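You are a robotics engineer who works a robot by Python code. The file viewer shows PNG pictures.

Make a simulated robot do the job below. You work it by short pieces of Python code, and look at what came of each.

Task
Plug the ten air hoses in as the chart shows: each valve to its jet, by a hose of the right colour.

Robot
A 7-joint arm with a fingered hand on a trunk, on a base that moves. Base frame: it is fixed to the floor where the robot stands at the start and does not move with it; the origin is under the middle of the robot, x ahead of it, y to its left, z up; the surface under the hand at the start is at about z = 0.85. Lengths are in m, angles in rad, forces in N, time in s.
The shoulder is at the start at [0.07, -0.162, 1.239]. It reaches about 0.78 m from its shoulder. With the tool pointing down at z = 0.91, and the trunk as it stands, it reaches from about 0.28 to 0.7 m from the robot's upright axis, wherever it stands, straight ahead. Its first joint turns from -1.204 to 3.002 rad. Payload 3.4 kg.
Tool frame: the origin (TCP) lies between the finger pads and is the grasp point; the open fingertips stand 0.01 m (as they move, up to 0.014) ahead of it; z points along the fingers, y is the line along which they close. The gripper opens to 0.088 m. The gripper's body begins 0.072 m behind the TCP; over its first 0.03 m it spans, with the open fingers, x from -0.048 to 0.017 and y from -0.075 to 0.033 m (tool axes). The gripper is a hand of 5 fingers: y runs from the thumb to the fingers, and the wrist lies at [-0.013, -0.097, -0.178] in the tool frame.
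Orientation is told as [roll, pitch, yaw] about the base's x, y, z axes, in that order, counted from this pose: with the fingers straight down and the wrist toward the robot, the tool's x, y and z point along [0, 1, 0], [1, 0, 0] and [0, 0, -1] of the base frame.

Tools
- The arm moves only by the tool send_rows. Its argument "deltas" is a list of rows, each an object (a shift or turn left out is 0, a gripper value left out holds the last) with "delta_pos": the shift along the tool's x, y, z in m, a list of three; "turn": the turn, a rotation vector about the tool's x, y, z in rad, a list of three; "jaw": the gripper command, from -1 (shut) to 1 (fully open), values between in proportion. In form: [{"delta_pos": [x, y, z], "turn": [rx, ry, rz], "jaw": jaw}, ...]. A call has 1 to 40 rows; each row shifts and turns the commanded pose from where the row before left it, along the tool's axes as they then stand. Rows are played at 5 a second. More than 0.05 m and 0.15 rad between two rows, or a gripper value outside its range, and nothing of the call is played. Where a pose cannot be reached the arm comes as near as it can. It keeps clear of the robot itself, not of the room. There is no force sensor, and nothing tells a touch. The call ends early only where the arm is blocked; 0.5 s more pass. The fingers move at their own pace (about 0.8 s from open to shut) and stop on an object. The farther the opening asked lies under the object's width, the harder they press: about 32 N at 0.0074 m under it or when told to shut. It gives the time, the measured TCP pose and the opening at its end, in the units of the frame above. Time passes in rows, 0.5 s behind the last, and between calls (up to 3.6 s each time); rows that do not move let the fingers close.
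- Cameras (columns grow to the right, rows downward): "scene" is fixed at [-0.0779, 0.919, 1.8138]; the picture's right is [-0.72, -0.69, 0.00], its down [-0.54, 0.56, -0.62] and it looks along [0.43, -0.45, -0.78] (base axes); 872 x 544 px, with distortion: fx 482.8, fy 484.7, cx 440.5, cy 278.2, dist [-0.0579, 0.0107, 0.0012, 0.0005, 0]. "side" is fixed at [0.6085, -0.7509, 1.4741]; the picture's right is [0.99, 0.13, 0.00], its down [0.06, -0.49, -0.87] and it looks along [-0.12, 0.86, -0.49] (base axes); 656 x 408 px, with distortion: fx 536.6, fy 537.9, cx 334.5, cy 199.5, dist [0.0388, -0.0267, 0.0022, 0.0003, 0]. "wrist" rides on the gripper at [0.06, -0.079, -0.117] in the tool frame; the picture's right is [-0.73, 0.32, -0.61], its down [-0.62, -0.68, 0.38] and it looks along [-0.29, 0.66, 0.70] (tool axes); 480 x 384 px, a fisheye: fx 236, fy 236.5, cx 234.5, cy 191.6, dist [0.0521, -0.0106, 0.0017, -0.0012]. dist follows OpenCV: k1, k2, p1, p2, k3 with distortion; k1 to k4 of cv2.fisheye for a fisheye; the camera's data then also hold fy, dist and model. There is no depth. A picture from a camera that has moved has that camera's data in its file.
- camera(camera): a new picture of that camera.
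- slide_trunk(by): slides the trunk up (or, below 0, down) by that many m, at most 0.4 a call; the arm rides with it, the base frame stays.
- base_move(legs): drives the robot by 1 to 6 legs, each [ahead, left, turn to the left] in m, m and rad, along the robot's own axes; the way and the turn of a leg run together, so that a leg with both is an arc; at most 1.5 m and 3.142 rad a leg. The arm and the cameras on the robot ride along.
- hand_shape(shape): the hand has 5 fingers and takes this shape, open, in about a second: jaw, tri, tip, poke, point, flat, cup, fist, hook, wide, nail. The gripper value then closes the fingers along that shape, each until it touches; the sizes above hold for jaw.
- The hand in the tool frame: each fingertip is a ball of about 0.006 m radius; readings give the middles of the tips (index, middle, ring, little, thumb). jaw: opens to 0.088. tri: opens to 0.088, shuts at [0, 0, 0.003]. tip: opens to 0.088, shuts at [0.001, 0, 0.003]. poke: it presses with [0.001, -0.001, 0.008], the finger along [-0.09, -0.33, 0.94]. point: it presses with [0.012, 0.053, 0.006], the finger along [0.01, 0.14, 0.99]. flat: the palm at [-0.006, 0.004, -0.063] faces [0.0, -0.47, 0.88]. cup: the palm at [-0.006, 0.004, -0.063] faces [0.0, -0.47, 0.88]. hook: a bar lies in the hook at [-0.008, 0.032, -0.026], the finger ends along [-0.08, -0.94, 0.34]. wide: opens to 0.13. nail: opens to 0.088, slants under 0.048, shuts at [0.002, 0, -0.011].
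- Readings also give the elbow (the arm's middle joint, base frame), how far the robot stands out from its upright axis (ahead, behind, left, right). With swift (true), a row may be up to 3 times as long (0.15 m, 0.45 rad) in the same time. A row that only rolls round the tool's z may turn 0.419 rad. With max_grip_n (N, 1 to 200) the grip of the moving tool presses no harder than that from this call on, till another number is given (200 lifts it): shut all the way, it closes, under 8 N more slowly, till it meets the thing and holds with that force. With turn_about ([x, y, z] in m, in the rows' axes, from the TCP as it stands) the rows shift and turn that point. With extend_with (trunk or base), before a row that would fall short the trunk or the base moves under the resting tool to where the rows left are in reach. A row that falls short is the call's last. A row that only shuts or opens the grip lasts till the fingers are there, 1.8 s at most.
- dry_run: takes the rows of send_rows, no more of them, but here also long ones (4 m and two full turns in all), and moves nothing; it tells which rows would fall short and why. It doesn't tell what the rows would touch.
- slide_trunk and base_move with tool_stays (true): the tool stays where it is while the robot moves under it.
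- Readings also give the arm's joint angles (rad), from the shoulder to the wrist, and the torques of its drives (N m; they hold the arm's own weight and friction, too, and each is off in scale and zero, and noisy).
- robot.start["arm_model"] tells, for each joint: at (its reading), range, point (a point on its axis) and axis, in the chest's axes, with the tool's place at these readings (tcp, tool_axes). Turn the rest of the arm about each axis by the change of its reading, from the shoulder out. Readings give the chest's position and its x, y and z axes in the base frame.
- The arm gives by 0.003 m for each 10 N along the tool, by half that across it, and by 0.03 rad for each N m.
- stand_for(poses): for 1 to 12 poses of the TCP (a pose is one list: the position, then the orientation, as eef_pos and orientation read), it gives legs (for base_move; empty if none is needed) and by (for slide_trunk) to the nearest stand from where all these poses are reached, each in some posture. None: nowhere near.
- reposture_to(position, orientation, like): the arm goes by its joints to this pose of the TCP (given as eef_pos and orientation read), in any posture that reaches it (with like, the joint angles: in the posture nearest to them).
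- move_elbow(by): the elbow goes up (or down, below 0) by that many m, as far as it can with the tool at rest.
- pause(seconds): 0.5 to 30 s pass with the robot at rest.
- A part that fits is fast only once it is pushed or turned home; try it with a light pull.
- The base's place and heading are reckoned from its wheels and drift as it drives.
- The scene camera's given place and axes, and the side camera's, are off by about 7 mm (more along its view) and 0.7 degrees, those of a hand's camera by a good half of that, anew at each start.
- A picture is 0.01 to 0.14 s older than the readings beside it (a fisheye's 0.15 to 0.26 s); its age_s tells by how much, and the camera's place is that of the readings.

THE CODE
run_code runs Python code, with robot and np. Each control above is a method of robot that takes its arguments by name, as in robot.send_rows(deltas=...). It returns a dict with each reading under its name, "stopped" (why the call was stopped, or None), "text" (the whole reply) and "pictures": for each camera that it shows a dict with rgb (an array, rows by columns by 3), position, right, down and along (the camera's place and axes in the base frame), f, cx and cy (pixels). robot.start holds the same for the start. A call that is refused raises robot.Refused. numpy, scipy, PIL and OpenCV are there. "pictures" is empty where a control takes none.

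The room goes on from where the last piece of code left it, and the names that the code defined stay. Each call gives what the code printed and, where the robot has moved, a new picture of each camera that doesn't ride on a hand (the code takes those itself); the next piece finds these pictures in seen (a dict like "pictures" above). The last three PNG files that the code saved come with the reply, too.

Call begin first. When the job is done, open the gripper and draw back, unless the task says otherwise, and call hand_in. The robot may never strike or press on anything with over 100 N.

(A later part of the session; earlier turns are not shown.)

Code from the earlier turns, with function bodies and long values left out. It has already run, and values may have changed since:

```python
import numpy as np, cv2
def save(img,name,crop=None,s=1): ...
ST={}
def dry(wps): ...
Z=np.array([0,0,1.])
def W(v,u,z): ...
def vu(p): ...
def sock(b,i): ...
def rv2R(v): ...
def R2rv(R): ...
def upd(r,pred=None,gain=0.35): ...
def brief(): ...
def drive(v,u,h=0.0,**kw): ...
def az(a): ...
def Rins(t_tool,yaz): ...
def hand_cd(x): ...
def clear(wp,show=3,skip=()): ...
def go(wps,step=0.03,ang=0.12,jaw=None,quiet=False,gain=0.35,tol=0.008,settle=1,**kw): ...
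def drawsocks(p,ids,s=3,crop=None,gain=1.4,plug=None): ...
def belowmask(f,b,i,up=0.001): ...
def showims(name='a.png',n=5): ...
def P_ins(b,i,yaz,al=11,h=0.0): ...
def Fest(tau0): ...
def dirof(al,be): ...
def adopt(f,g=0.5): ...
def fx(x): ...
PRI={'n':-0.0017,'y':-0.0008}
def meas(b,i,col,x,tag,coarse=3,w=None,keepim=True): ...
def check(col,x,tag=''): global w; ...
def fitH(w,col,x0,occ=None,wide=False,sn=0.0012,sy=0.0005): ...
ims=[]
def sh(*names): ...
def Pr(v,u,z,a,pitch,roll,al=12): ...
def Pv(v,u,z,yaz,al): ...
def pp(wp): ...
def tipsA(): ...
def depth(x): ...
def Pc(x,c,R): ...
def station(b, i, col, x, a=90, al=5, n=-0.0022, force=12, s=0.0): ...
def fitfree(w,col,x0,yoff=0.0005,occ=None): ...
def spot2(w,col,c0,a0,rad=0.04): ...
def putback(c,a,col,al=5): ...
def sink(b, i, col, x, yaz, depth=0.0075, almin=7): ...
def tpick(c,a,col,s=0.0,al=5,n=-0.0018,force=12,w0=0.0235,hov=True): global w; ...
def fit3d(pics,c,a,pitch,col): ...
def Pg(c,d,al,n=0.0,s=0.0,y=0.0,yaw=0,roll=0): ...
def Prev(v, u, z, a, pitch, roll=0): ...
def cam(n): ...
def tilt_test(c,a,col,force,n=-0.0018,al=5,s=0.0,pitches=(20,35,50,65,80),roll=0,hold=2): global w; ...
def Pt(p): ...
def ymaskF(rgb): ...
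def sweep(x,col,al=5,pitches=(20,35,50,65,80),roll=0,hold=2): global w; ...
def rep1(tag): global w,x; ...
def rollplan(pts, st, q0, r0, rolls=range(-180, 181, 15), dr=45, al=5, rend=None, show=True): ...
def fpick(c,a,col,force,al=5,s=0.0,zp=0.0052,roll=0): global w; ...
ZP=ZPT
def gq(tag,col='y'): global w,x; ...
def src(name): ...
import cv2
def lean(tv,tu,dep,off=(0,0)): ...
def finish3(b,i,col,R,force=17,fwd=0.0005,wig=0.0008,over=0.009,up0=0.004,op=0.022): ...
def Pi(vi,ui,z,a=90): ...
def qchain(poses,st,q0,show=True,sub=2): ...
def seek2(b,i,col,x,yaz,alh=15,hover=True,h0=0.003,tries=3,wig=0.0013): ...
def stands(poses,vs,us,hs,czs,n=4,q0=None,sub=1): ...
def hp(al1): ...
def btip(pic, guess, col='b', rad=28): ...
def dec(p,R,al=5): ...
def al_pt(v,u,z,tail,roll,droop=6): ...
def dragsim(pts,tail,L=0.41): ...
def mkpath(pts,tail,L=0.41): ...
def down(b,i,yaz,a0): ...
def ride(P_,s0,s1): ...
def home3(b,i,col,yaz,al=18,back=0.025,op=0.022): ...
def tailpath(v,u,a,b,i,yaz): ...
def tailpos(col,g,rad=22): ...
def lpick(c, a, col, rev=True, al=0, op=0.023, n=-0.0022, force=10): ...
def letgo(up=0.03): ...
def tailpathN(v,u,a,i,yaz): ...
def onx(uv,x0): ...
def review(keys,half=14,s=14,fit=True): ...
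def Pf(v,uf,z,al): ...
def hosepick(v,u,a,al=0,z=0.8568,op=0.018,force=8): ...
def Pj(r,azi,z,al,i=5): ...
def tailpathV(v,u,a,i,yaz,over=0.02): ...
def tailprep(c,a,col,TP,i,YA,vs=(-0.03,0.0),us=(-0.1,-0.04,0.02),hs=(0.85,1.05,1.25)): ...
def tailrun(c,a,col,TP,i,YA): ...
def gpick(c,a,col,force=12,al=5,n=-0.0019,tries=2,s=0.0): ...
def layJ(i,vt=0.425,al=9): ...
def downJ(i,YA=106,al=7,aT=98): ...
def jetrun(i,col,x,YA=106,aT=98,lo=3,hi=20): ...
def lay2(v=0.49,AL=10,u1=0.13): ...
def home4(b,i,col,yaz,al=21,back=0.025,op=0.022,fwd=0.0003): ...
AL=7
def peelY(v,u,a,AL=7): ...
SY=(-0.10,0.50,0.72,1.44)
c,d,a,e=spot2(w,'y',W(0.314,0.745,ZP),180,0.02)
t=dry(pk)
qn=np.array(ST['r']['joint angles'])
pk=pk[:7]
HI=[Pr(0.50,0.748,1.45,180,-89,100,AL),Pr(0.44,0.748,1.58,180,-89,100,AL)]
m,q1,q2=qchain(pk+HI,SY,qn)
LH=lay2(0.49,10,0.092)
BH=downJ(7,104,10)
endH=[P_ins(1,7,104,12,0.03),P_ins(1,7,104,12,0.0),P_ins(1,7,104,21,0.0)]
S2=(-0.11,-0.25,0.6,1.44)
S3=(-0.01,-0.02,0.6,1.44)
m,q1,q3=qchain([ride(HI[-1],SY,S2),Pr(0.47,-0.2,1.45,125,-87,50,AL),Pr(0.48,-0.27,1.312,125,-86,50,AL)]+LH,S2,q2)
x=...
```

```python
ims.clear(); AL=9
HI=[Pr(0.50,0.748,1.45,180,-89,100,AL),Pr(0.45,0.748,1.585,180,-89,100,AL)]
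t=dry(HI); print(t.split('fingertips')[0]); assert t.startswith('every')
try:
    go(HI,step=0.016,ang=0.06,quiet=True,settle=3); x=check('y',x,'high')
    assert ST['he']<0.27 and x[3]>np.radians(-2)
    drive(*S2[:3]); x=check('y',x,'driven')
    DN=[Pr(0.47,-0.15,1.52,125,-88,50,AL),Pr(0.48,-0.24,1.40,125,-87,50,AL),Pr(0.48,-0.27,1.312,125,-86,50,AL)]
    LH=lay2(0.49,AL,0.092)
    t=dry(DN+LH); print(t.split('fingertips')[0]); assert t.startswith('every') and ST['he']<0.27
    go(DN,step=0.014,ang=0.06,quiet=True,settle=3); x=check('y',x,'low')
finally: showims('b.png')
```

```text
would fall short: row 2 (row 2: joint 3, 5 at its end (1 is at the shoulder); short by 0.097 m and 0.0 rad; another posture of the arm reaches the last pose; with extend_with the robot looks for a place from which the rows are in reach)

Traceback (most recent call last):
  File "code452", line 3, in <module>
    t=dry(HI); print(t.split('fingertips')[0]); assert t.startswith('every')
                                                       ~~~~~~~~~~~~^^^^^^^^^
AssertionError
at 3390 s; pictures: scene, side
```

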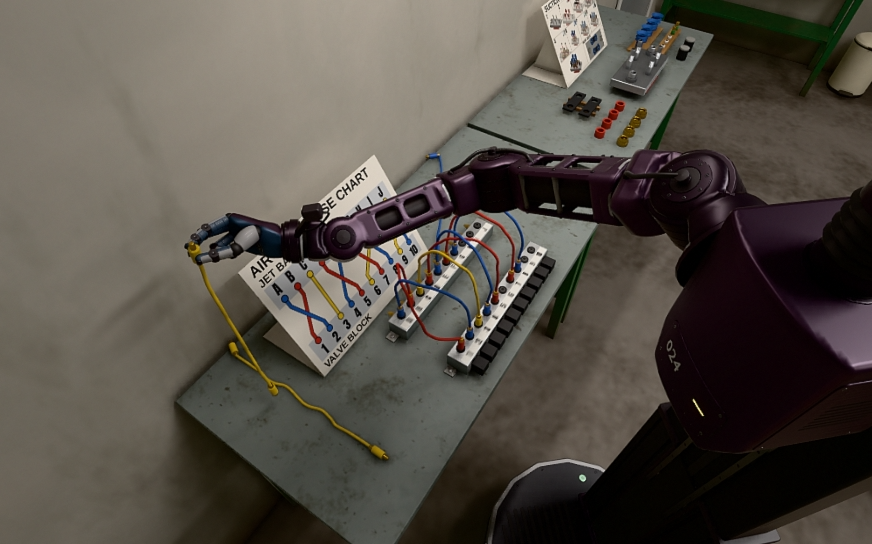

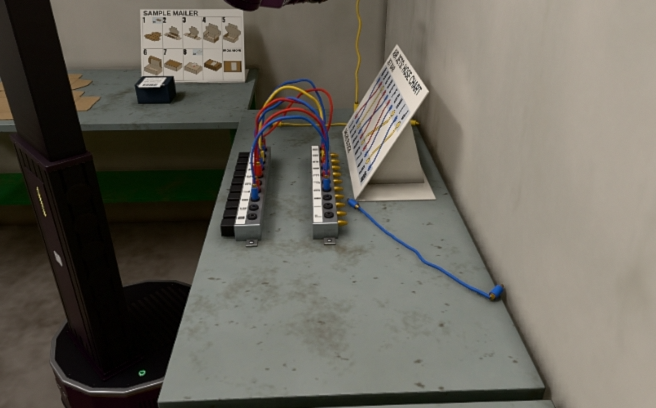

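```python
print(brief(), robot.start['arm_model']['slides'], np.round(robot.start['arm_model']['range'],2).tolist())
x=check('y',x,'wait')
for vv,uu,ro in [(0.55,0.748,100),(0.52,0.80,100),(0.52,0.748,120),(0.48,0.80,80),(0.55,0.72,130)]:
    P=[Pr((0.6+vv)/2,(0.748+uu)/2,1.45,180,-89,(100+ro)/2,AL),Pr(vv,uu,1.575,180,-89,ro,AL)]
    print(vv,uu,ro,dry(P).split('fingertips')[0][:120])
```

```text
t3386 vuz[0.608, 0.7429, 1.3227] w0.0080 q[0.85, 0.87, -0.95, 1.35, 2.06, 0.39, 0.65] elb[0.33, 0.37, 1.31] base[-0.102, 0.503, 0.709] cz1.440  [False, False, False, False, False, False, False] [[-1.15, 2.97], [-0.4, 2.57], [-2.57, 2.57], [0.03, 2.51], [-2.86, 2.86], [-1.41, 1.41], [-3.0, 3.0]]
   wait [-1.2 -1.3 -1.9] [ 5.  -3.6] r0.11 ty -2.0 w 0.008
0.55 0.748 100 would fall short: row 2 (row 2: joint 3, 5 at its end (1 is at the shoulder); short by 0.023 m and 0.017 rad; another po
0.52 0.8 100 would fall short: row 2 (row 2: joint 3, 5 at its end (1 is at the shoulder); short by 0.057 m and 0.017 rad; another po
0.52 0.748 120 would fall short: row 2 (row 2: joint 5 at its end (1 is at the shoulder); short by 0.13 m and 0.175 rad; another postur
0.48 0.8 80 every row is in reach

0.55 0.72 130 would fall short: row 2 (row 2: joint 5 at its end (1 is at the shoulder); short by 0.128 m and 0.262 rad; another postu
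at 3390 s; pictures: scene, side
```

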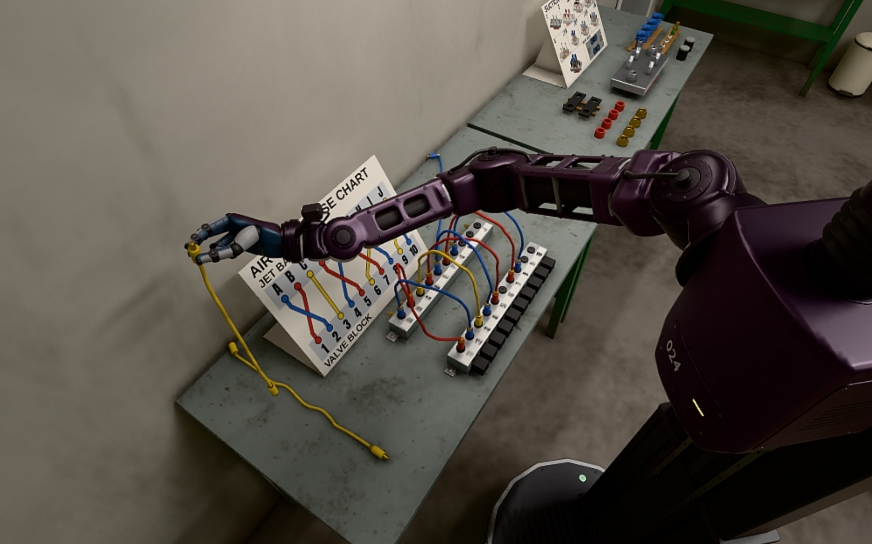

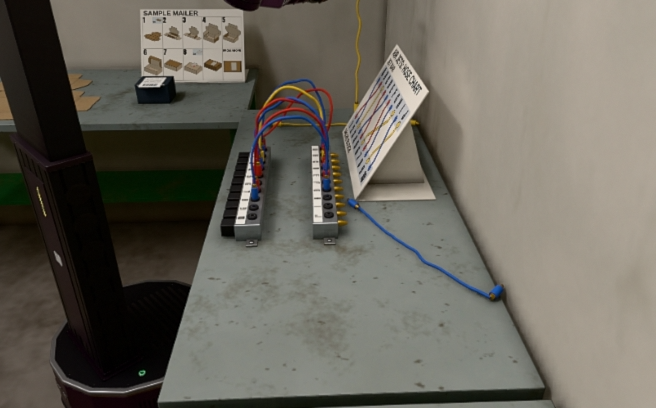

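```python
ims.clear()
HI=[Pr(0.55,0.77,1.45,180,-89,86,AL),Pr(0.49,0.79,1.575,180,-89,76,AL)]
t=dry(HI); print(t.split('fingertips')[0]); assert t.startswith('every')
try:
    go(HI,step=0.016,ang=0.06,quiet=True,settle=3); x=check('y',x,'high'); print(brief())
    assert ST['he']<0.27 and x[3]>np.radians(-2)
    drive(*S2[:3]); x=check('y',x,'driven'); dec(ST['p'],ST['R'])
    DN=[Pr(0.50,-0.08,1.45,180,-89,88,AL),Pr(0.49,-0.17,1.35,150,-88,68,AL),Pr(0.49,-0.27,1.312,125,-86,48,AL)]
    LH=lay2(0.49,AL,0.092)
    t=dry(DN+LH); print(t.split('fingertips')[0]); assert t.startswith('every') and ST['he']<0.27
    go(DN,step=0.014,ang=0.06,quiet=True,settle=3); x=check('y',x,'low')
finally: showims('b.png')
```

```text
every row is in reach

   high [-0.7 -1.4 -1.9] [ 4.5 -3.4] r0.11 ty -2.0 w 0.0079
t3394 vuz[0.491, 0.7855, 1.5748] w0.0079 q[2.14, 1.01, -2.05, 1.68, 2.66, 0.2, 0.84] elb[0.34, 0.35, 1.53] base[-0.102, 0.503, 0.709] cz1.440 
drive t3400 vuz[0.5047, -0.0199, 1.5746] w0.0079 q[2.14, 1.01, -2.04, 1.68, 2.66, 0.2, 0.84] elb[0.31, -0.43, 1.53] base[-0.116, -0.232, 0.599] cz1.441 
   driven [-1.9 -1.5 -1.9] [ 5.4 -3.1] r0.14 ty -2.0 w 0.0079
[ 0.504 -0.016  1.575] a 265 pitch -86 roll 167 y [0.99 0.13 0.01] z [-0.13  0.98  0.15]
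every row is in reach

   low [-0.8 -2.  -1.6] [ 4.2 -3.2] r0.14 ty -1.6 w 0.0089
at 3410 s; pictures: scene, side, b.png
```

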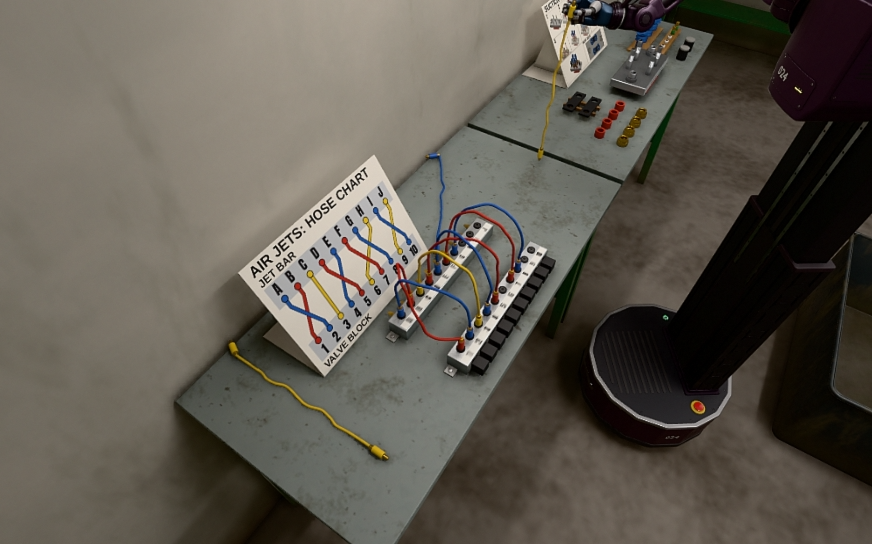

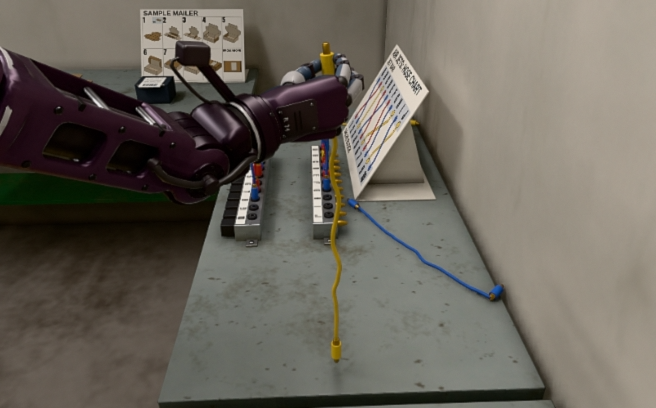

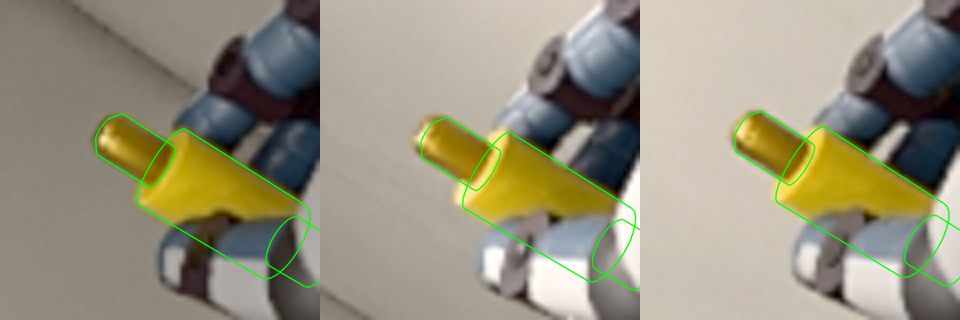

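```python
ims.clear(); fr=[]
LH=lay2(0.49,12,0.092)
try:
    for k,P in enumerate(LH):
        go([P],step=0.012,ang=0.06,quiet=True,settle=0,gain=0 if k<5 else 0.35)
        fr.append(cv2.resize(cam('side')['rgb'][200:400,260:420],None,fx=2,fy=2))
    x=check('y',x,'L5'); save(np.hstack(fr),'a.png')
    assert ST['he']<0.27 and x[3]>np.radians(-2)
    drive(*S3[:3],tool_stays=True); x=check('y',x,'S3')
    print(dry(downJ(7,104,8)+[P_ins(1,7,104,11,0.03),P_ins(1,7,104,11,0.0)]).split('fingertips')[0])
finally: showims('b.png')
```

```text
L5 [-0.7 -1.9 -1.7] [ 4.  -3.2] r0.13 ty -1.4 w 0.0075
drive t3429 vuz[0.4553, 0.0919, 1.1962] w0.0071 q[0.13, 0.8, -1.0, 2.16, 1.96, 1.42, -0.37] elb[0.29, -0.25, 1.21] base[-0.013, -0.015, 0.597] cz1.440 
   S3 [-0.9 -1.8 -1.7] [ 4.5 -3.5] r0.13 ty -1.2 w 0.0071
every row is in reach
at 3429 s; pictures: scene, side, a.png, b.png
```

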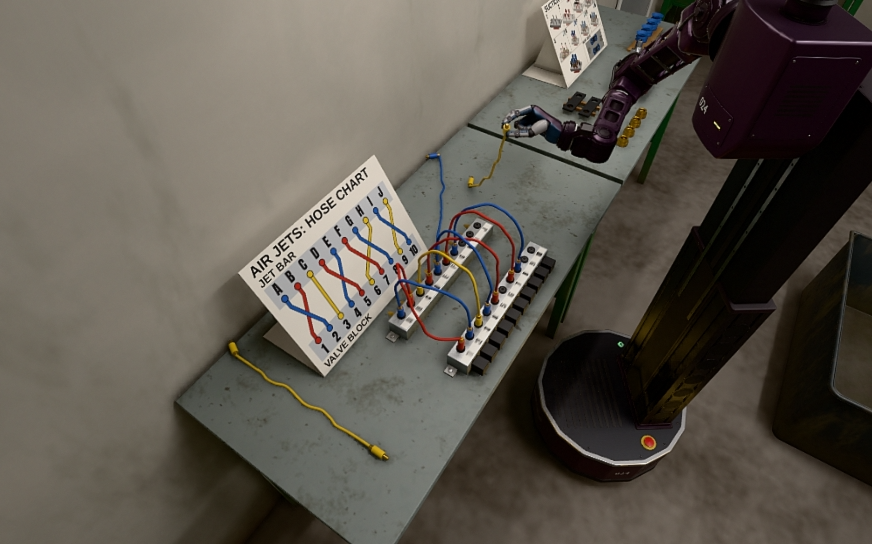

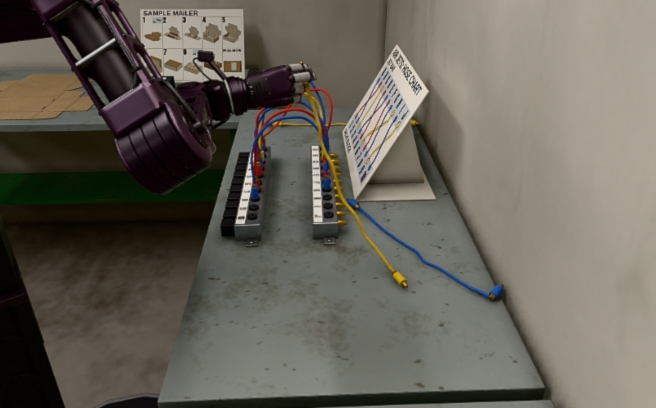

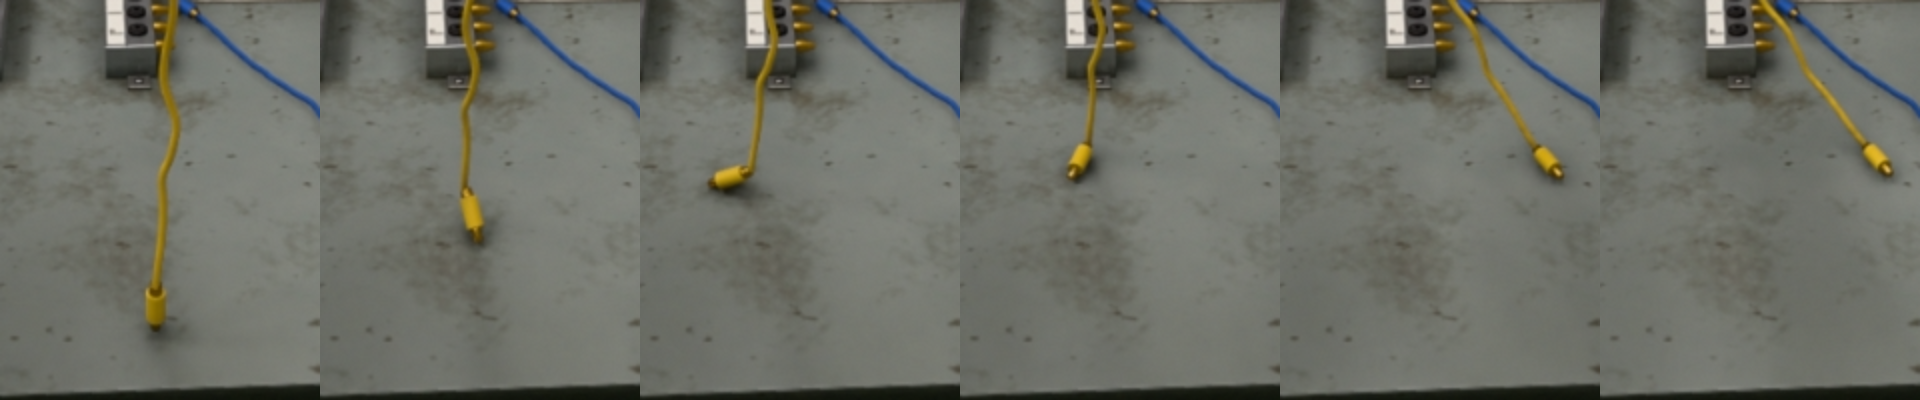

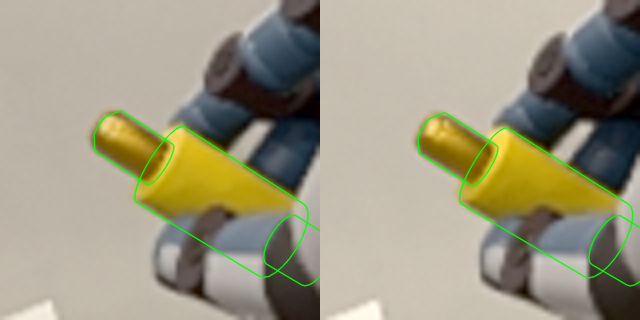

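```python
ims.clear()
tl=tailpos('y',W(0.605,-0.06,ZP),20); r_=vu(tl-sock(1,7)); print('az',np.degrees(np.arctan2(r_[1],r_[0]))%360)
YA=124; aT=110
full=downJ(7,YA,6,aT)[:3]+downJ(7,YA,10,aT)[3:]+[P_ins(1,7,YA,10,0.03),P_ins(1,7,YA,10,0.0)]
cl=clear([(ST['p'],ST['R'])]+full,4); t=dry(full); print(t.split('fingertips')[0])
u=vu(sock(1,7))[1]-0.268; t2=dry(full[:3]+[Pr(0.49,0.205+u,1.062,aT,40,104,2)]); print(t2.split('fingertips')[0])
assert cl>0.004 and t.startswith('every') and t2.startswith('every')
try:
    x=check('y',x,'start'); ok,x=jetrun(7,'y',x,YA,aT,lo=4); print('result',ok)
finally: showims('b.png')
```

```text
tail [ 0.626 -0.059  0.859] 0.4
az 295.8441007593768
clear [('jsock', 8, 'thip', '36/36'), ('table', 9, 'cam', '36/36'), ('jet', 12, 'idip', '36/36'), ('plug1_6', 23, 'idip', '35/36')]
every row is in reach

every row is in reach

   start [-0.9 -1.8 -1.7] [ 4.5 -3.5] r0.13 ty -1.2 w 0.0071
   B2 t3433.9 [-1.  -2.2 -1.6] [ 5.  -3.3] r0.17 ty -1.2 w 0.0071
   B4 t3437.0 [-1.2 -2.2 -1.5] [ 4.8 -3.3] r0.16 ty -1.2 w 0.0071
   hover [-0.5 -2.2 -1.7] [ 3.5 -3.5] r0.13 ray 1.7 side -1.2 z 10.3 tilt [-5. -5.] 57 [ 2.7  1.4 -0.2]
   servo [-0.6 -2.1 -1.6] [ 3.9 -3.2] r0.15 ray -0.8 side -1.5 z 3.3 tilt [-5. -4.] 34 [1.1 0.4 1. ]
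   servo [-1.3 -1.4 -1.8] [ 6.2 -4. ] r0.15 ray 2.6 side -1.7 z 3.4 tilt [-3. -3.] 29 [ 1.4  0.8 -0.1]
weak socket fit (32, 27, 0.0017527433487846526)
   servo [-1.  -1.4 -1.8] [ 5.3 -3.7] r0.15 ray -2.0 side -0.5 z 2.3 tilt [-3. -4.] 0 
grip or fit not good
False
result False
at 3443 s; pictures: scene, side, b.png
```

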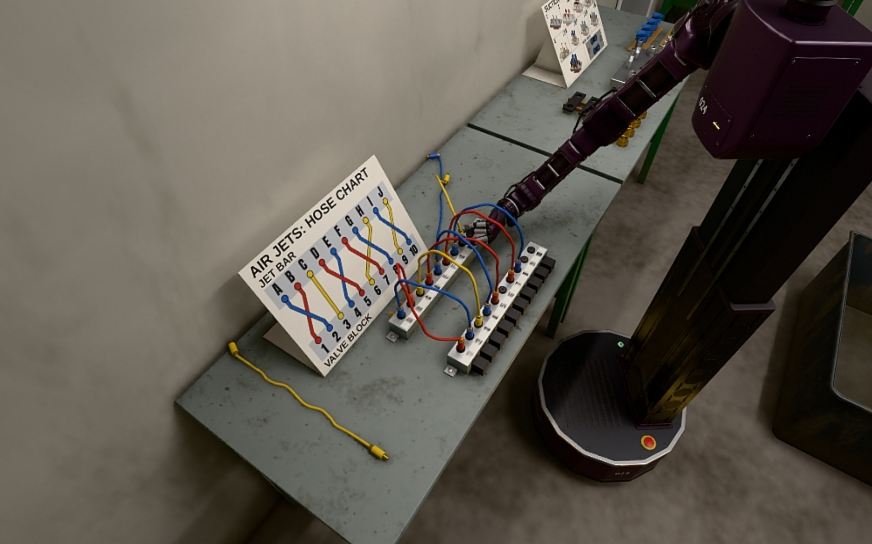

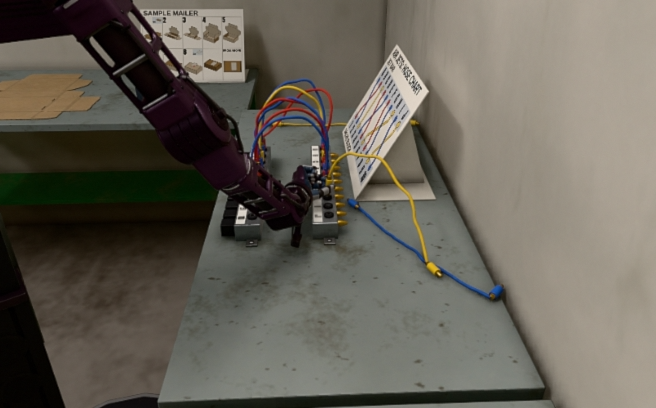

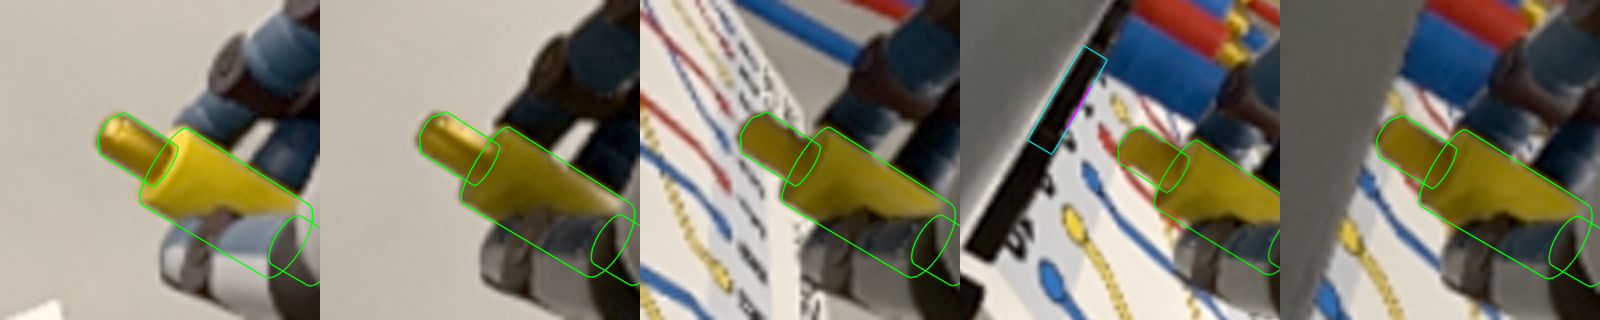

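```python
open('lib74.py','w').write('''
def meas0(b,i,col,x,tag,keepim=True):
    w=cam('wrist'); x=fitH(w,col,x,occ=belowmask(w,b,i)); ch,dh=hand_cd(x); ST['x']=x
    e=w['tp']+w['tR']@(ch+0.023*dh)-sock(b,i)-0.002*Z; dw=w['tR']@dh; ray=ST['ray']
    print('  ',tag,fx(x),'r%.2f'%ST['he'],'ray %.1f side %.1f z %.1f'%(e@ray*1000,e@np.cross(Z,ray)*1000,e[2]*1000),'tilt',np.degrees(vu(dw)[:2]).round(0),'F',Fest(ST['tau0']).round(0))
    if keepim: ims.append(drawsocks(w,[(b,i)],4,(145,178,235,268),plug=(w['tp']+w['tR']@ch,dw)))
    return x,e
def seek3(b,i,col,x,hh=0.014,offs=((0,0),(-0.0015,0),(0.0015,0),(0,0.0013),(0,-0.0013)),wig=0.0013,up=True):
    R=ST['R']
    if up: go([(ST['p']+(hh-0.003)*Z,R)],step=0.006,quiet=True,settle=3)
    for k in range(3):
        x,e,f,good=meas(b,i,col,x,'high',4,keepim=k==0)
        if not good or ST['he']>0.29 or x[3]<np.radians(-6): return False,x
        adopt(f,0.7); d=hh*Z-e
        if np.linalg.norm(d[:2])<0.0012 and k>0: break
        go([(ST['p']+d*[0.8,0.8,0.8],R)],step=0.006,quiet=True,gain=0,settle=3)
    ST['tau0']=np.array(ST['r']['joint torques']); ray=ST['ray']; side=np.cross(Z,ray)
    x,e=meas0(b,i,col,x,'pre',False)
    for o,s_ in offs:
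        tg=o*ray+s_*side; d=tg+0.0035*Z-e
        go([(ST['p']+d*[0.8,0.8,1],R)],step=0.005,quiet=True,gain=0,settle=3); x,e=meas0(b,i,col,x,'low',False); ST['tau0']=np.array(ST['r']['joint torques'])
        if ST['he']>0.29 or x[0]<-0.006 or x[3]<np.radians(-8): return False,x
        d=(tg-e)*[1,1,0]; ptop=ST['p']+0.6*d; pd=ptop-(e[2]+0.0026)*Z
        go([(ptop-0.001*Z,R),(pd,R)],step=0.003,quiet=True,gain=0,settle=3); xx,e=meas0(b,i,col,x,'tap')
        for k in range(2):
            if e[2]<-0.002 or ST['he']>0.29 or xx[0]<-0.004 or abs(xx[3]-x[3])>0.2: break
            pd=pd-(0.0014 if Fest(ST['tau0'])[2]>-4 else 0.0003)*Z
            go([(pd+wig*az(t),R) for t in np.arange(6)*(72 if k==0 else -72)+20]+[(pd,R)],step=0.005,quiet=True,gain=0,settle=3); xx,e=meas0(b,i,col,xx,'slide')
        if e[2]<-0.0018 and ST['he']<0.29: ST['e']=e; return True,xx
        go([(ST['p']+(ptop[2]-ST['p'][2])*Z,R)],step=0.004,quiet=True,gain=0,settle=3); x,e=meas0(b,i,col,xx,'up',False)
    go([(ST['p']+0.004*Z,R)],quiet=True,gain=0); return False,x
''')
exec(compile(open('lib74.py').read(),'/workdir/runs/start0/lib74.py','exec'))
ims.clear()
try:
    ok,x=seek3(1,7,'y',x,offs=((0,0),(-0.0015,0),(0.0015,0))); print(ok)
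    if ok: d,x=sink(1,7,'y',x,YA,almin=9); print(d)
finally: showims('b.png')
```

```text
high [-1.1 -1.4 -1.9] [ 5.8 -3.5] r0.16 ray 2.6 side -0.7 z 14.4 tilt [-3. -3.] 81 [2.3 1.7 0.5]
   high [-1.  -1.4 -1.9] [ 5.8 -3.8] r0.14 ray -1.8 side -0.2 z 13.7 tilt [-3. -4.] 80 [ 0.1 -0.4  0. ]
   high [-1.  -1.5 -1.9] [ 5.8 -3.9] r0.14 ray 0.4 side 0.2 z 13.4 tilt [-3. -4.] 76 [-0.7  1.3  0.7]
   pre [-1.  -1.5 -1.9] [ 5.8 -3.9] r0.15 ray 0.2 side 0.0 z 12.9 tilt [-3. -4.] F [0. 0. 0.]
   low [-1.  -1.5 -1.9] [ 5.4 -3.5] r0.13 ray 0.5 side 1.3 z 3.7 tilt [-3. -3.] F [ 0.  1. -1.]
   tap [-0.7 -1.6 -1.7] [ 3.4 -3.2] r0.36 ray -0.4 side 0.7 z -1.8 tilt [-5. -4.] F [-0. -0. -1.]
   up [-0.4 -1.6 -1.8] [ 2.6 -3.1] r0.13 ray -0.6 side 1.0 z 3.5 tilt [-6. -4.] F [ 0. -1.  1.]
   low [-0.5 -1.6 -1.8] [ 3.4 -3.3] r0.14 ray -1.2 side 0.0 z 4.1 tilt [-5. -4.] F [-0. -1.  0.]
   tap [-0.9 -1.6 -1.7] [ 4.1 -3.2] r0.37 ray -0.6 side -0.1 z -2.2 tilt [-4. -4.] F [ 0. -1. -2.]
   up [-1.  -1.6 -1.7] [ 5.8 -3.9] r0.14 ray -0.8 side -0.8 z 3.9 tilt [-3. -3.] F [ 1.  1. -0.]
   low [-0.6 -1.5 -1.8] [ 5.7 -3.4] r0.14 ray 1.2 side 0.1 z 3.4 tilt [-3. -3.] F [ 0. -0.  0.]
   tap [-0.8 -1.6 -1.7] [ 3.3 -3.1] r0.38 ray 0.9 side 0.7 z -1.8 tilt [-5. -4.] F [ 0.  0. -1.]
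   up [-0.1 -1.6 -1.8] [ 3.2 -3.4] r0.14 ray 1.2 side -0.1 z 3.6 tilt [-5. -4.] F [ 0. -1.  0.]
False
at 3457 s; pictures: scene, side, b.png
```

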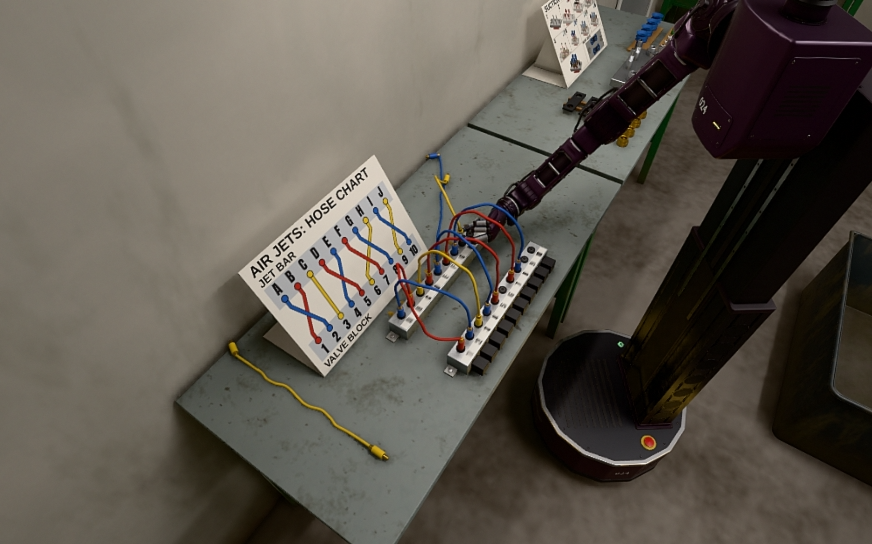

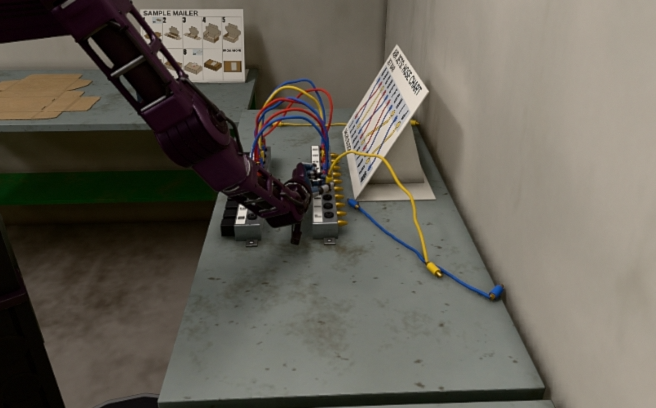

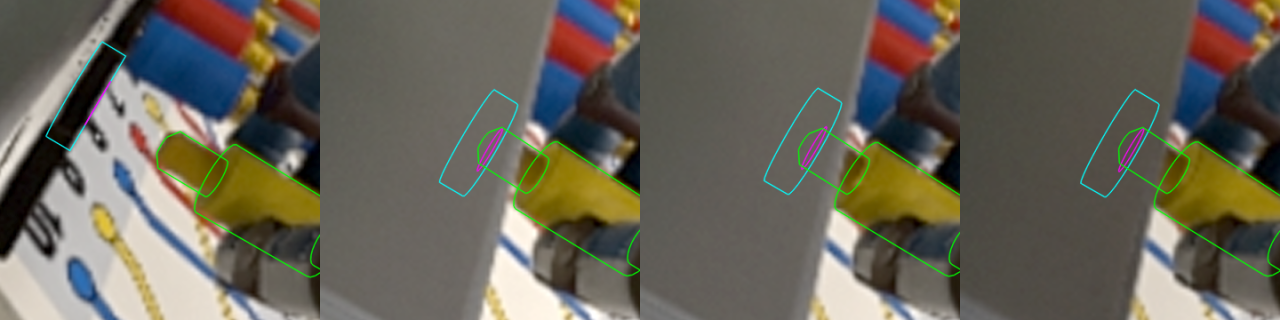

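```python
ims.clear(); R=ST['R']
try:
    x,e=meas0(1,7,'y',x,'pre',False); assert ST['he']<0.27
    d=0.0035*Z-e; go([(ST['p']+d*[0.7,0.7,1],R)],step=0.004,quiet=True,gain=0,settle=3); x,e=meas0(1,7,'y',x,'low',False); ST['tau0']=np.array(ST['r']['joint torques'])
    pd=ST['p']-e*[0.5,0.5,1]-0.0036*Z
    go([(pd,R)],step=0.0025,quiet=True,gain=0,settle=3); xx,e=meas0(1,7,'y',x,'tap'); ST['e']=e
    if e[2]<-0.002 and xx[0]>-0.003:
        d,x=sink(1,7,'y',x,YA,almin=9); print(d)
finally: showims('b.png')
```

```text
pre [-0.1 -1.6 -1.8] [ 3.  -3.5] r0.13 ray 1.7 side 0.1 z 9.2 tilt [-5. -4.] F [1. 1. 0.]
   low [-0.3 -1.6 -1.8] [ 1.8 -3.5] r0.12 ray -0.2 side 0.8 z 3.3 tilt [-6. -5.] F [-0. -0.  0.]
   tap [-3.  -1.6 -1.7] [ 3.6 -3.2] r0.47 ray 0.8 side 0.9 z -1.2 tilt [-5. -4.] F [-1.  0. -3.]
at 3460 s; pictures: scene, side, b.png
```

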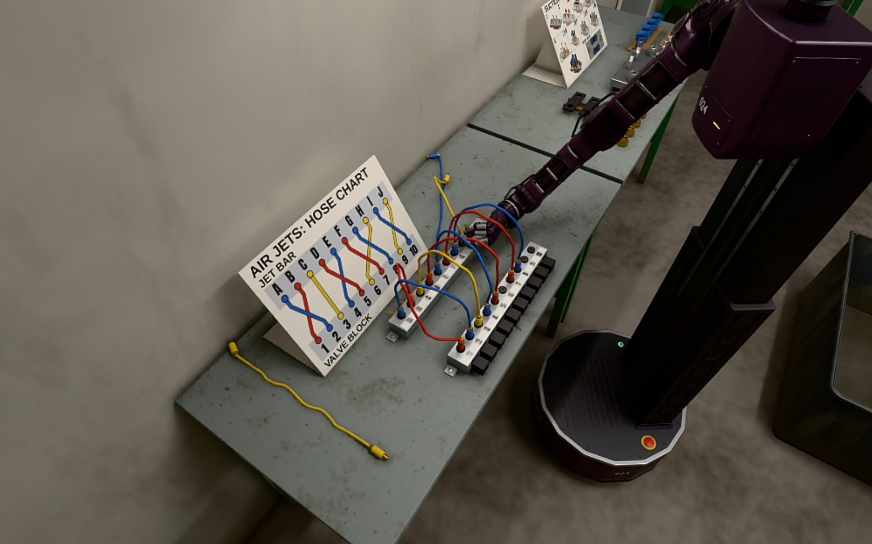

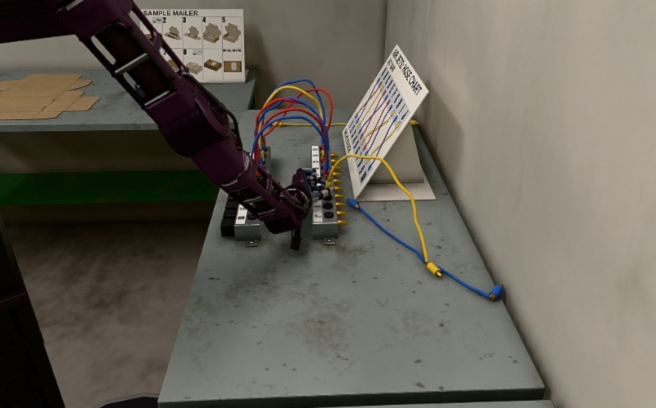

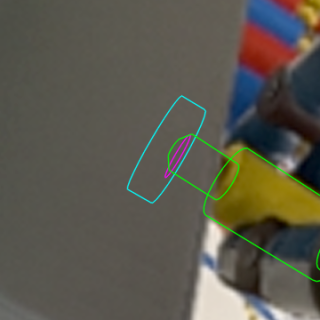

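```python
ims.clear(); R0=ST['R']; ch,dh=hand_cd(x); K=ch.copy()
Kw=ST['p']+R0@K; tgt=sock(1,7)+Z*(Kw[2]-sock(1,7)[2]); print('pinch off centre',(vu(Kw-tgt)*1000).round(1))
R1=Rins(dirof(np.radians(17),0.7*x[4]),YA-4); Rm=rv2R(0.5*R2rv(R1@R0.T))@R0
go([(Kw+0.4*(tgt-Kw)-Rm@K,Rm),(Kw+0.8*(tgt-Kw)-0.0005*Z-R1@K,R1)],step=0.002,ang=0.025,quiet=True,gain=0,settle=3)
xg=x.copy(); xg[3]=np.radians(13); PRI['al']=xg[3]
x,e,f,good=meas(1,7,'y',xg,'tilted'); print(Fest(ST['tau0']).round(0),(vu(ST['mp']-ST['p'])*1000).round(1))
showims('b.png')
```

```text
pinch off centre [2. 1. 0.]
weak socket fit (11, 10, 0.0004926608527512439)
   tilted [-3.7 -1.1 -1.8] [ 5.1 -4.4] r0.22 ray 0.3 side 60.3 z -23.7 tilt [ 38. -12.] 0 
[-3. -1. -3.] [1.8 3.  2.6]
at 3462 s; pictures: scene, side, b.png
```

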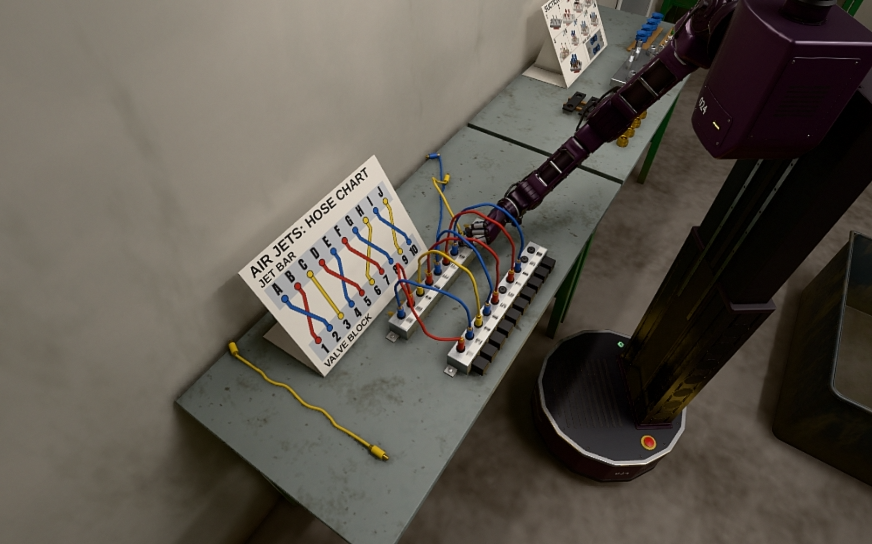

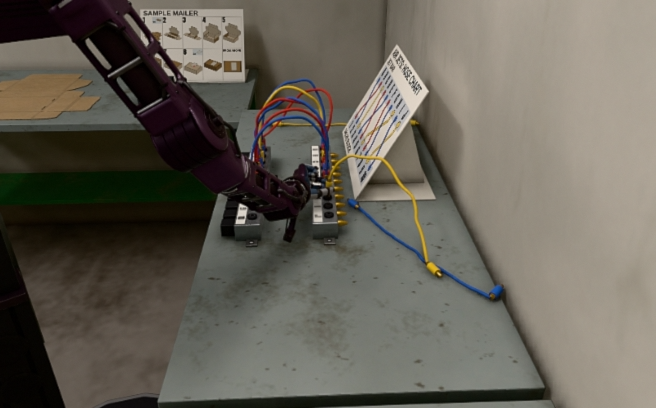

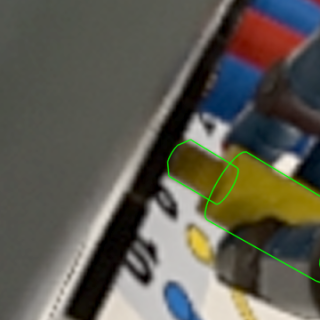

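```python
ims.clear()
x,e=meas0(1,7,'y',x,'now'); print(tipsA()[[0,1,4]].tolist(),ST['r']['grip_width'],(vu(ST['mp']-ST['p'])*1000).round(1))
w=cam('wrist'); save(w['rgb'][110:300,100:300],'a.png',None,4.5); showims('b.png'); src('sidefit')
```

```text
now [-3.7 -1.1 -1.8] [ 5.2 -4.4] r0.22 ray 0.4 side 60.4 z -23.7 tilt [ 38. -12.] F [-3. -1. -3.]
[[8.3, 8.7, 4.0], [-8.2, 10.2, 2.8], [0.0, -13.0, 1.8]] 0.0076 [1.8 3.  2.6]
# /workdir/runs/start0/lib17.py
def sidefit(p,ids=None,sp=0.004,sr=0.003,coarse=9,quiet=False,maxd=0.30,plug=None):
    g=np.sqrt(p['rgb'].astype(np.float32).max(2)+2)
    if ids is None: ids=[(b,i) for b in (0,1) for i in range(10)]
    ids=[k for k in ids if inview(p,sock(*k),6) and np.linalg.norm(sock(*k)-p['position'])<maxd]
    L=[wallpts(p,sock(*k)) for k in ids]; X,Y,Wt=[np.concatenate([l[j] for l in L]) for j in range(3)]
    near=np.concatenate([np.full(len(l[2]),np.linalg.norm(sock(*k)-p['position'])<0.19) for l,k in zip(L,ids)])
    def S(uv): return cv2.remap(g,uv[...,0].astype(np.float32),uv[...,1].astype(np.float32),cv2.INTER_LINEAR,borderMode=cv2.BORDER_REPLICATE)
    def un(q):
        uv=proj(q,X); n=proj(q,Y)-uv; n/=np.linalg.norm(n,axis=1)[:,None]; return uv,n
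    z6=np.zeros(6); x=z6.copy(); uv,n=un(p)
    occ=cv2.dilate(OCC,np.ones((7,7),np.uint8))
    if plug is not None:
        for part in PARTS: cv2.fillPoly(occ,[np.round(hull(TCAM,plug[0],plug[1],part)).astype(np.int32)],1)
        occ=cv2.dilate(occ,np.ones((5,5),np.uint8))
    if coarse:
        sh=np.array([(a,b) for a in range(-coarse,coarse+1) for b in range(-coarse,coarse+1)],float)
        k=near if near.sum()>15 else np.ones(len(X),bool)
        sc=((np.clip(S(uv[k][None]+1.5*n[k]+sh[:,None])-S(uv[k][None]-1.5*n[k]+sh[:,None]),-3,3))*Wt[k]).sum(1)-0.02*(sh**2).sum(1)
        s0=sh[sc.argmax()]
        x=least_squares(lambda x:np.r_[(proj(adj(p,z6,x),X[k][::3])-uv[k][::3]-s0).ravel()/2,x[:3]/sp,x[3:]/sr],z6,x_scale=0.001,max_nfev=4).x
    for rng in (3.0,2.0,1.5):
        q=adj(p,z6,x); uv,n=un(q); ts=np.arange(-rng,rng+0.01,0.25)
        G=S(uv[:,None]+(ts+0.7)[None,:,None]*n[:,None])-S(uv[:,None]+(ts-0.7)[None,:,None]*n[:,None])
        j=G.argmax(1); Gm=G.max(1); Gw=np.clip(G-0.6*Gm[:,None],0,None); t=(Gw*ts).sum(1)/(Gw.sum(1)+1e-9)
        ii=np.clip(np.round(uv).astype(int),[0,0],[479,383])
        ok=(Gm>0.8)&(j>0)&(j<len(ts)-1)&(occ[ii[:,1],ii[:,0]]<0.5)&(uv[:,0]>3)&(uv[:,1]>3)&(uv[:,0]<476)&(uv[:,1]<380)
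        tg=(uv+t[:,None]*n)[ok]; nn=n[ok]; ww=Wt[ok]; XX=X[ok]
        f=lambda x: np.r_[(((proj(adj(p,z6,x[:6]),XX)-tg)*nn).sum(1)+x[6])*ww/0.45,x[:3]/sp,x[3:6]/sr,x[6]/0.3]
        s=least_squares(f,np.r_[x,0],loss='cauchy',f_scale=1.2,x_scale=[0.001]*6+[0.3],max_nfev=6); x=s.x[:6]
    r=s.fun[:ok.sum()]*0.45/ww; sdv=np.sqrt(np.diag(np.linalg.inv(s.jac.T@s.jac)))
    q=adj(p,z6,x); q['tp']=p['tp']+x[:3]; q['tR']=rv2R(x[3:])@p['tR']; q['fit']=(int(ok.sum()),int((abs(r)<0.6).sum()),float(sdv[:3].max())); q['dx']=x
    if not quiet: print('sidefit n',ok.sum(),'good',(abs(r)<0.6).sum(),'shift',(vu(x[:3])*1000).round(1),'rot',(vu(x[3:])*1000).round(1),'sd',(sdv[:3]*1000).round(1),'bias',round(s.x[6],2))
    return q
at 3462 s; pictures: a.png, b.png
```

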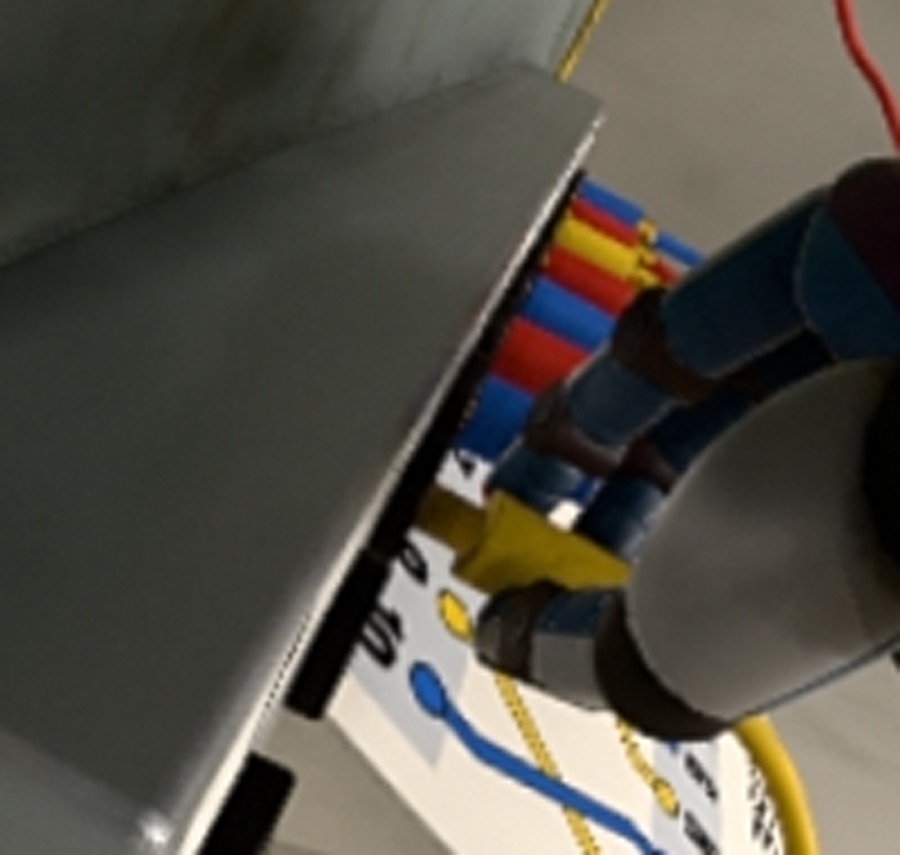

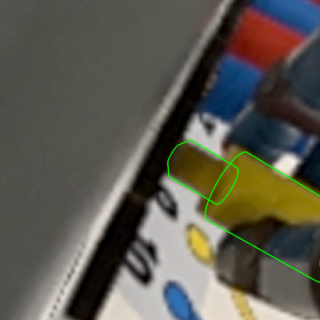

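```python
import subprocess
print(subprocess.run("grep -nE '(^|; *)(R0|K|R1|Rm|Kw|tgt|pd|LH|BH|HI|DN|SY|old|new|body|txt|fr|tl|s1|s2) *=' lib*.py | grep -vE '^lib[0-9]+.py:[0-9]+: ' | head -20",shell=True,capture_output=True,text=True).stdout)
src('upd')
```

```text
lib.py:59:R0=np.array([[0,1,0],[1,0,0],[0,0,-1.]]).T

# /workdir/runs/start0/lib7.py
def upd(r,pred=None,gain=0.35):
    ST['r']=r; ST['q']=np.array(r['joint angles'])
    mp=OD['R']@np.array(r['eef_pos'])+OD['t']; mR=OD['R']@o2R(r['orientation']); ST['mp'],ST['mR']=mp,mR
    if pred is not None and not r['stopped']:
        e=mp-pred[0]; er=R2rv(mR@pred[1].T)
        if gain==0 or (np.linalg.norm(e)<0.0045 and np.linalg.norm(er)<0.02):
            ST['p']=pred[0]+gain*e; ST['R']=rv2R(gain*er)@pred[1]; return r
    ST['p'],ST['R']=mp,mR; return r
at 3462 s; pictures: none, as the robot has not moved
```

```python
R0=np.array([[0,1,0],[1,0,0],[0,0,-1.]]).T
upd(ST['r'],(ST['p'],ST['R']),0); dec(ST['p'],ST['R']); dec(ST['mp'],ST['mR'])
ims.clear(); x,e,f,good=meas(1,7,'y',x,'now'); x,e=meas0(1,7,'y',x,'odo'); showims('b.png')
```

```text
[0.505 0.195 0.913] a 199 pitch 78 roll 12 y [-0.5   0.87  0.04] z [ 0.82  0.49 -0.29]
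[0.507 0.198 0.916] a 198 pitch 78 roll 12 y [-0.5   0.86  0.04] z [ 0.82  0.49 -0.29]
   now [-2.3 -1.3 -1.8] [10.1 -3.3] r0.19 ray 1.4 side -0.2 z -2.3 tilt [-5. -4.] 83 [1.  0.4 0.1]
   odo [-2.3 -1.3 -1.9] [10.2 -3.4] r0.19 ray 0.5 side 0.4 z -2.4 tilt [-5. -4.] F [-3. -1. -3.]
at 3462 s; pictures: b.png
```

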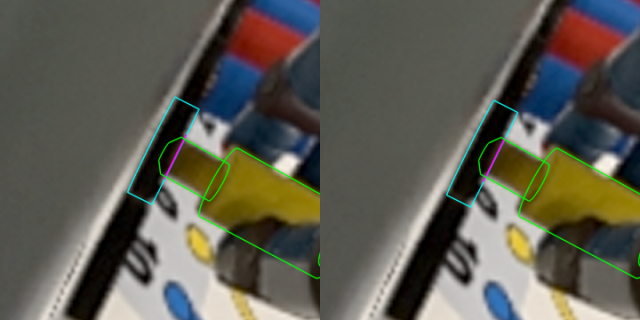

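```python
ims.clear(); R=ST['R']; p=ST['p']; inw=az(218)
wp=[(p+0.0015*inw+0.0005*Z,R),(p+0.003*inw,R)]+[(p+0.003*inw+0.0009*az(130*k)-0.0008*k*Z,R) for k in range(1,6)]+[(p+0.002*inw-0.0045*Z,R)]
go(wp,step=0.003,quiet=True,gain=0,settle=3)
x=fitH(cam('wrist'),'y',x,occ=belowmask(cam('wrist'),1,7,0.002),wide=True)
x,e=meas0(1,7,'y',x,'sunk'); print((vu(ST['mp']-ST['p'])*1000).round(1))
go([(ST['p']+0.0015*Z,R)],quiet=True,gain=0,settle=1)
showims('b.png')
```

```text
sunk [-3.5 -0.7 -2.1] [16.4 -3.7] r0.18 ray -0.1 side 0.9 z -5.0 tilt [ 0. -1.] F [-1.  0. -5.]
[-0.6  2.1  3.4]
at 3465 s; pictures: scene, side, b.png
```

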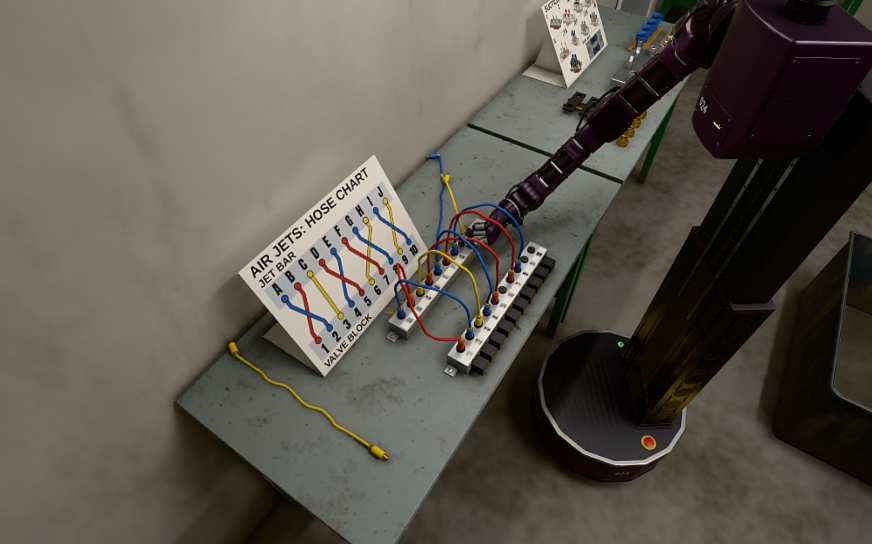

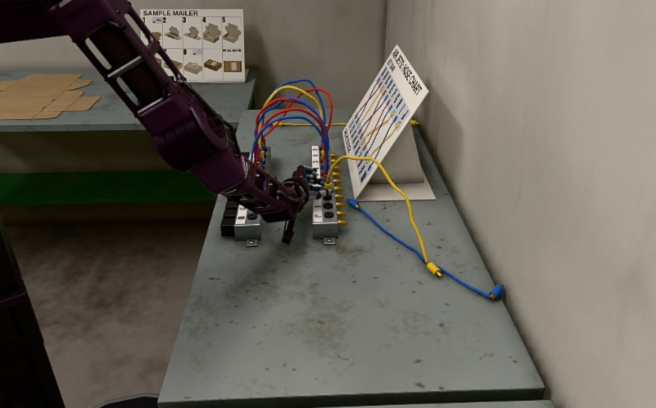

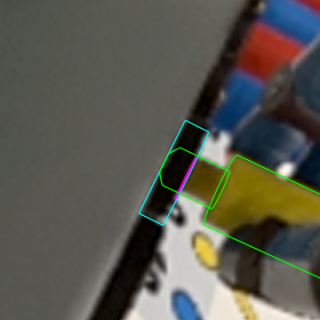

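```python
ims.clear()
try: print(home4(1,7,'y',110,back=0.025))
finally: showims('b.png')
```

```text
open t3468.4 gap 6.6 r0.21 brass 153 rel [ 3.6 -0.7  3.9] F [-2. -0.  1.] [[6.5, 17.4, 2.2], [-0.4, -17.8, 2.6]] 73
   push lag 7.0 t3473.6 gap 4.3 r0.24 brass 159 rel [-2.1 -1.5 -0. ] F [  1.   0. -14.] [[7.3, 8.4, 3.6], [-3.9, -10.6, 2.1]] 83
   more lag 4.3 t3475.7 gap -0.3 r0.23 brass 192 rel [-1.5 -0.7  1.7] F [  2.  -1. -11.] [[5.8, 8.7, 3.4], [-1.7, -11.0, 2.1]] 79
   pull lag -1.2 t3477.4 gap -0.1 r0.22 brass 206 rel [ 2.4 -0.1  2.6] F [3. 1. 3.] [[5.8, 8.7, 3.4], [2.1, -11.4, 2.3]] 81
   free t3481.5 gap 0.3 r0.24 brass 171 rel [11.3 -0.3 32.3] F [-1. -2.  1.] [[7.4, 16.6, 3.0], [-0.8, -18.4, 1.5]] 68
True
at 3482 s; pictures: scene, side, b.png
```

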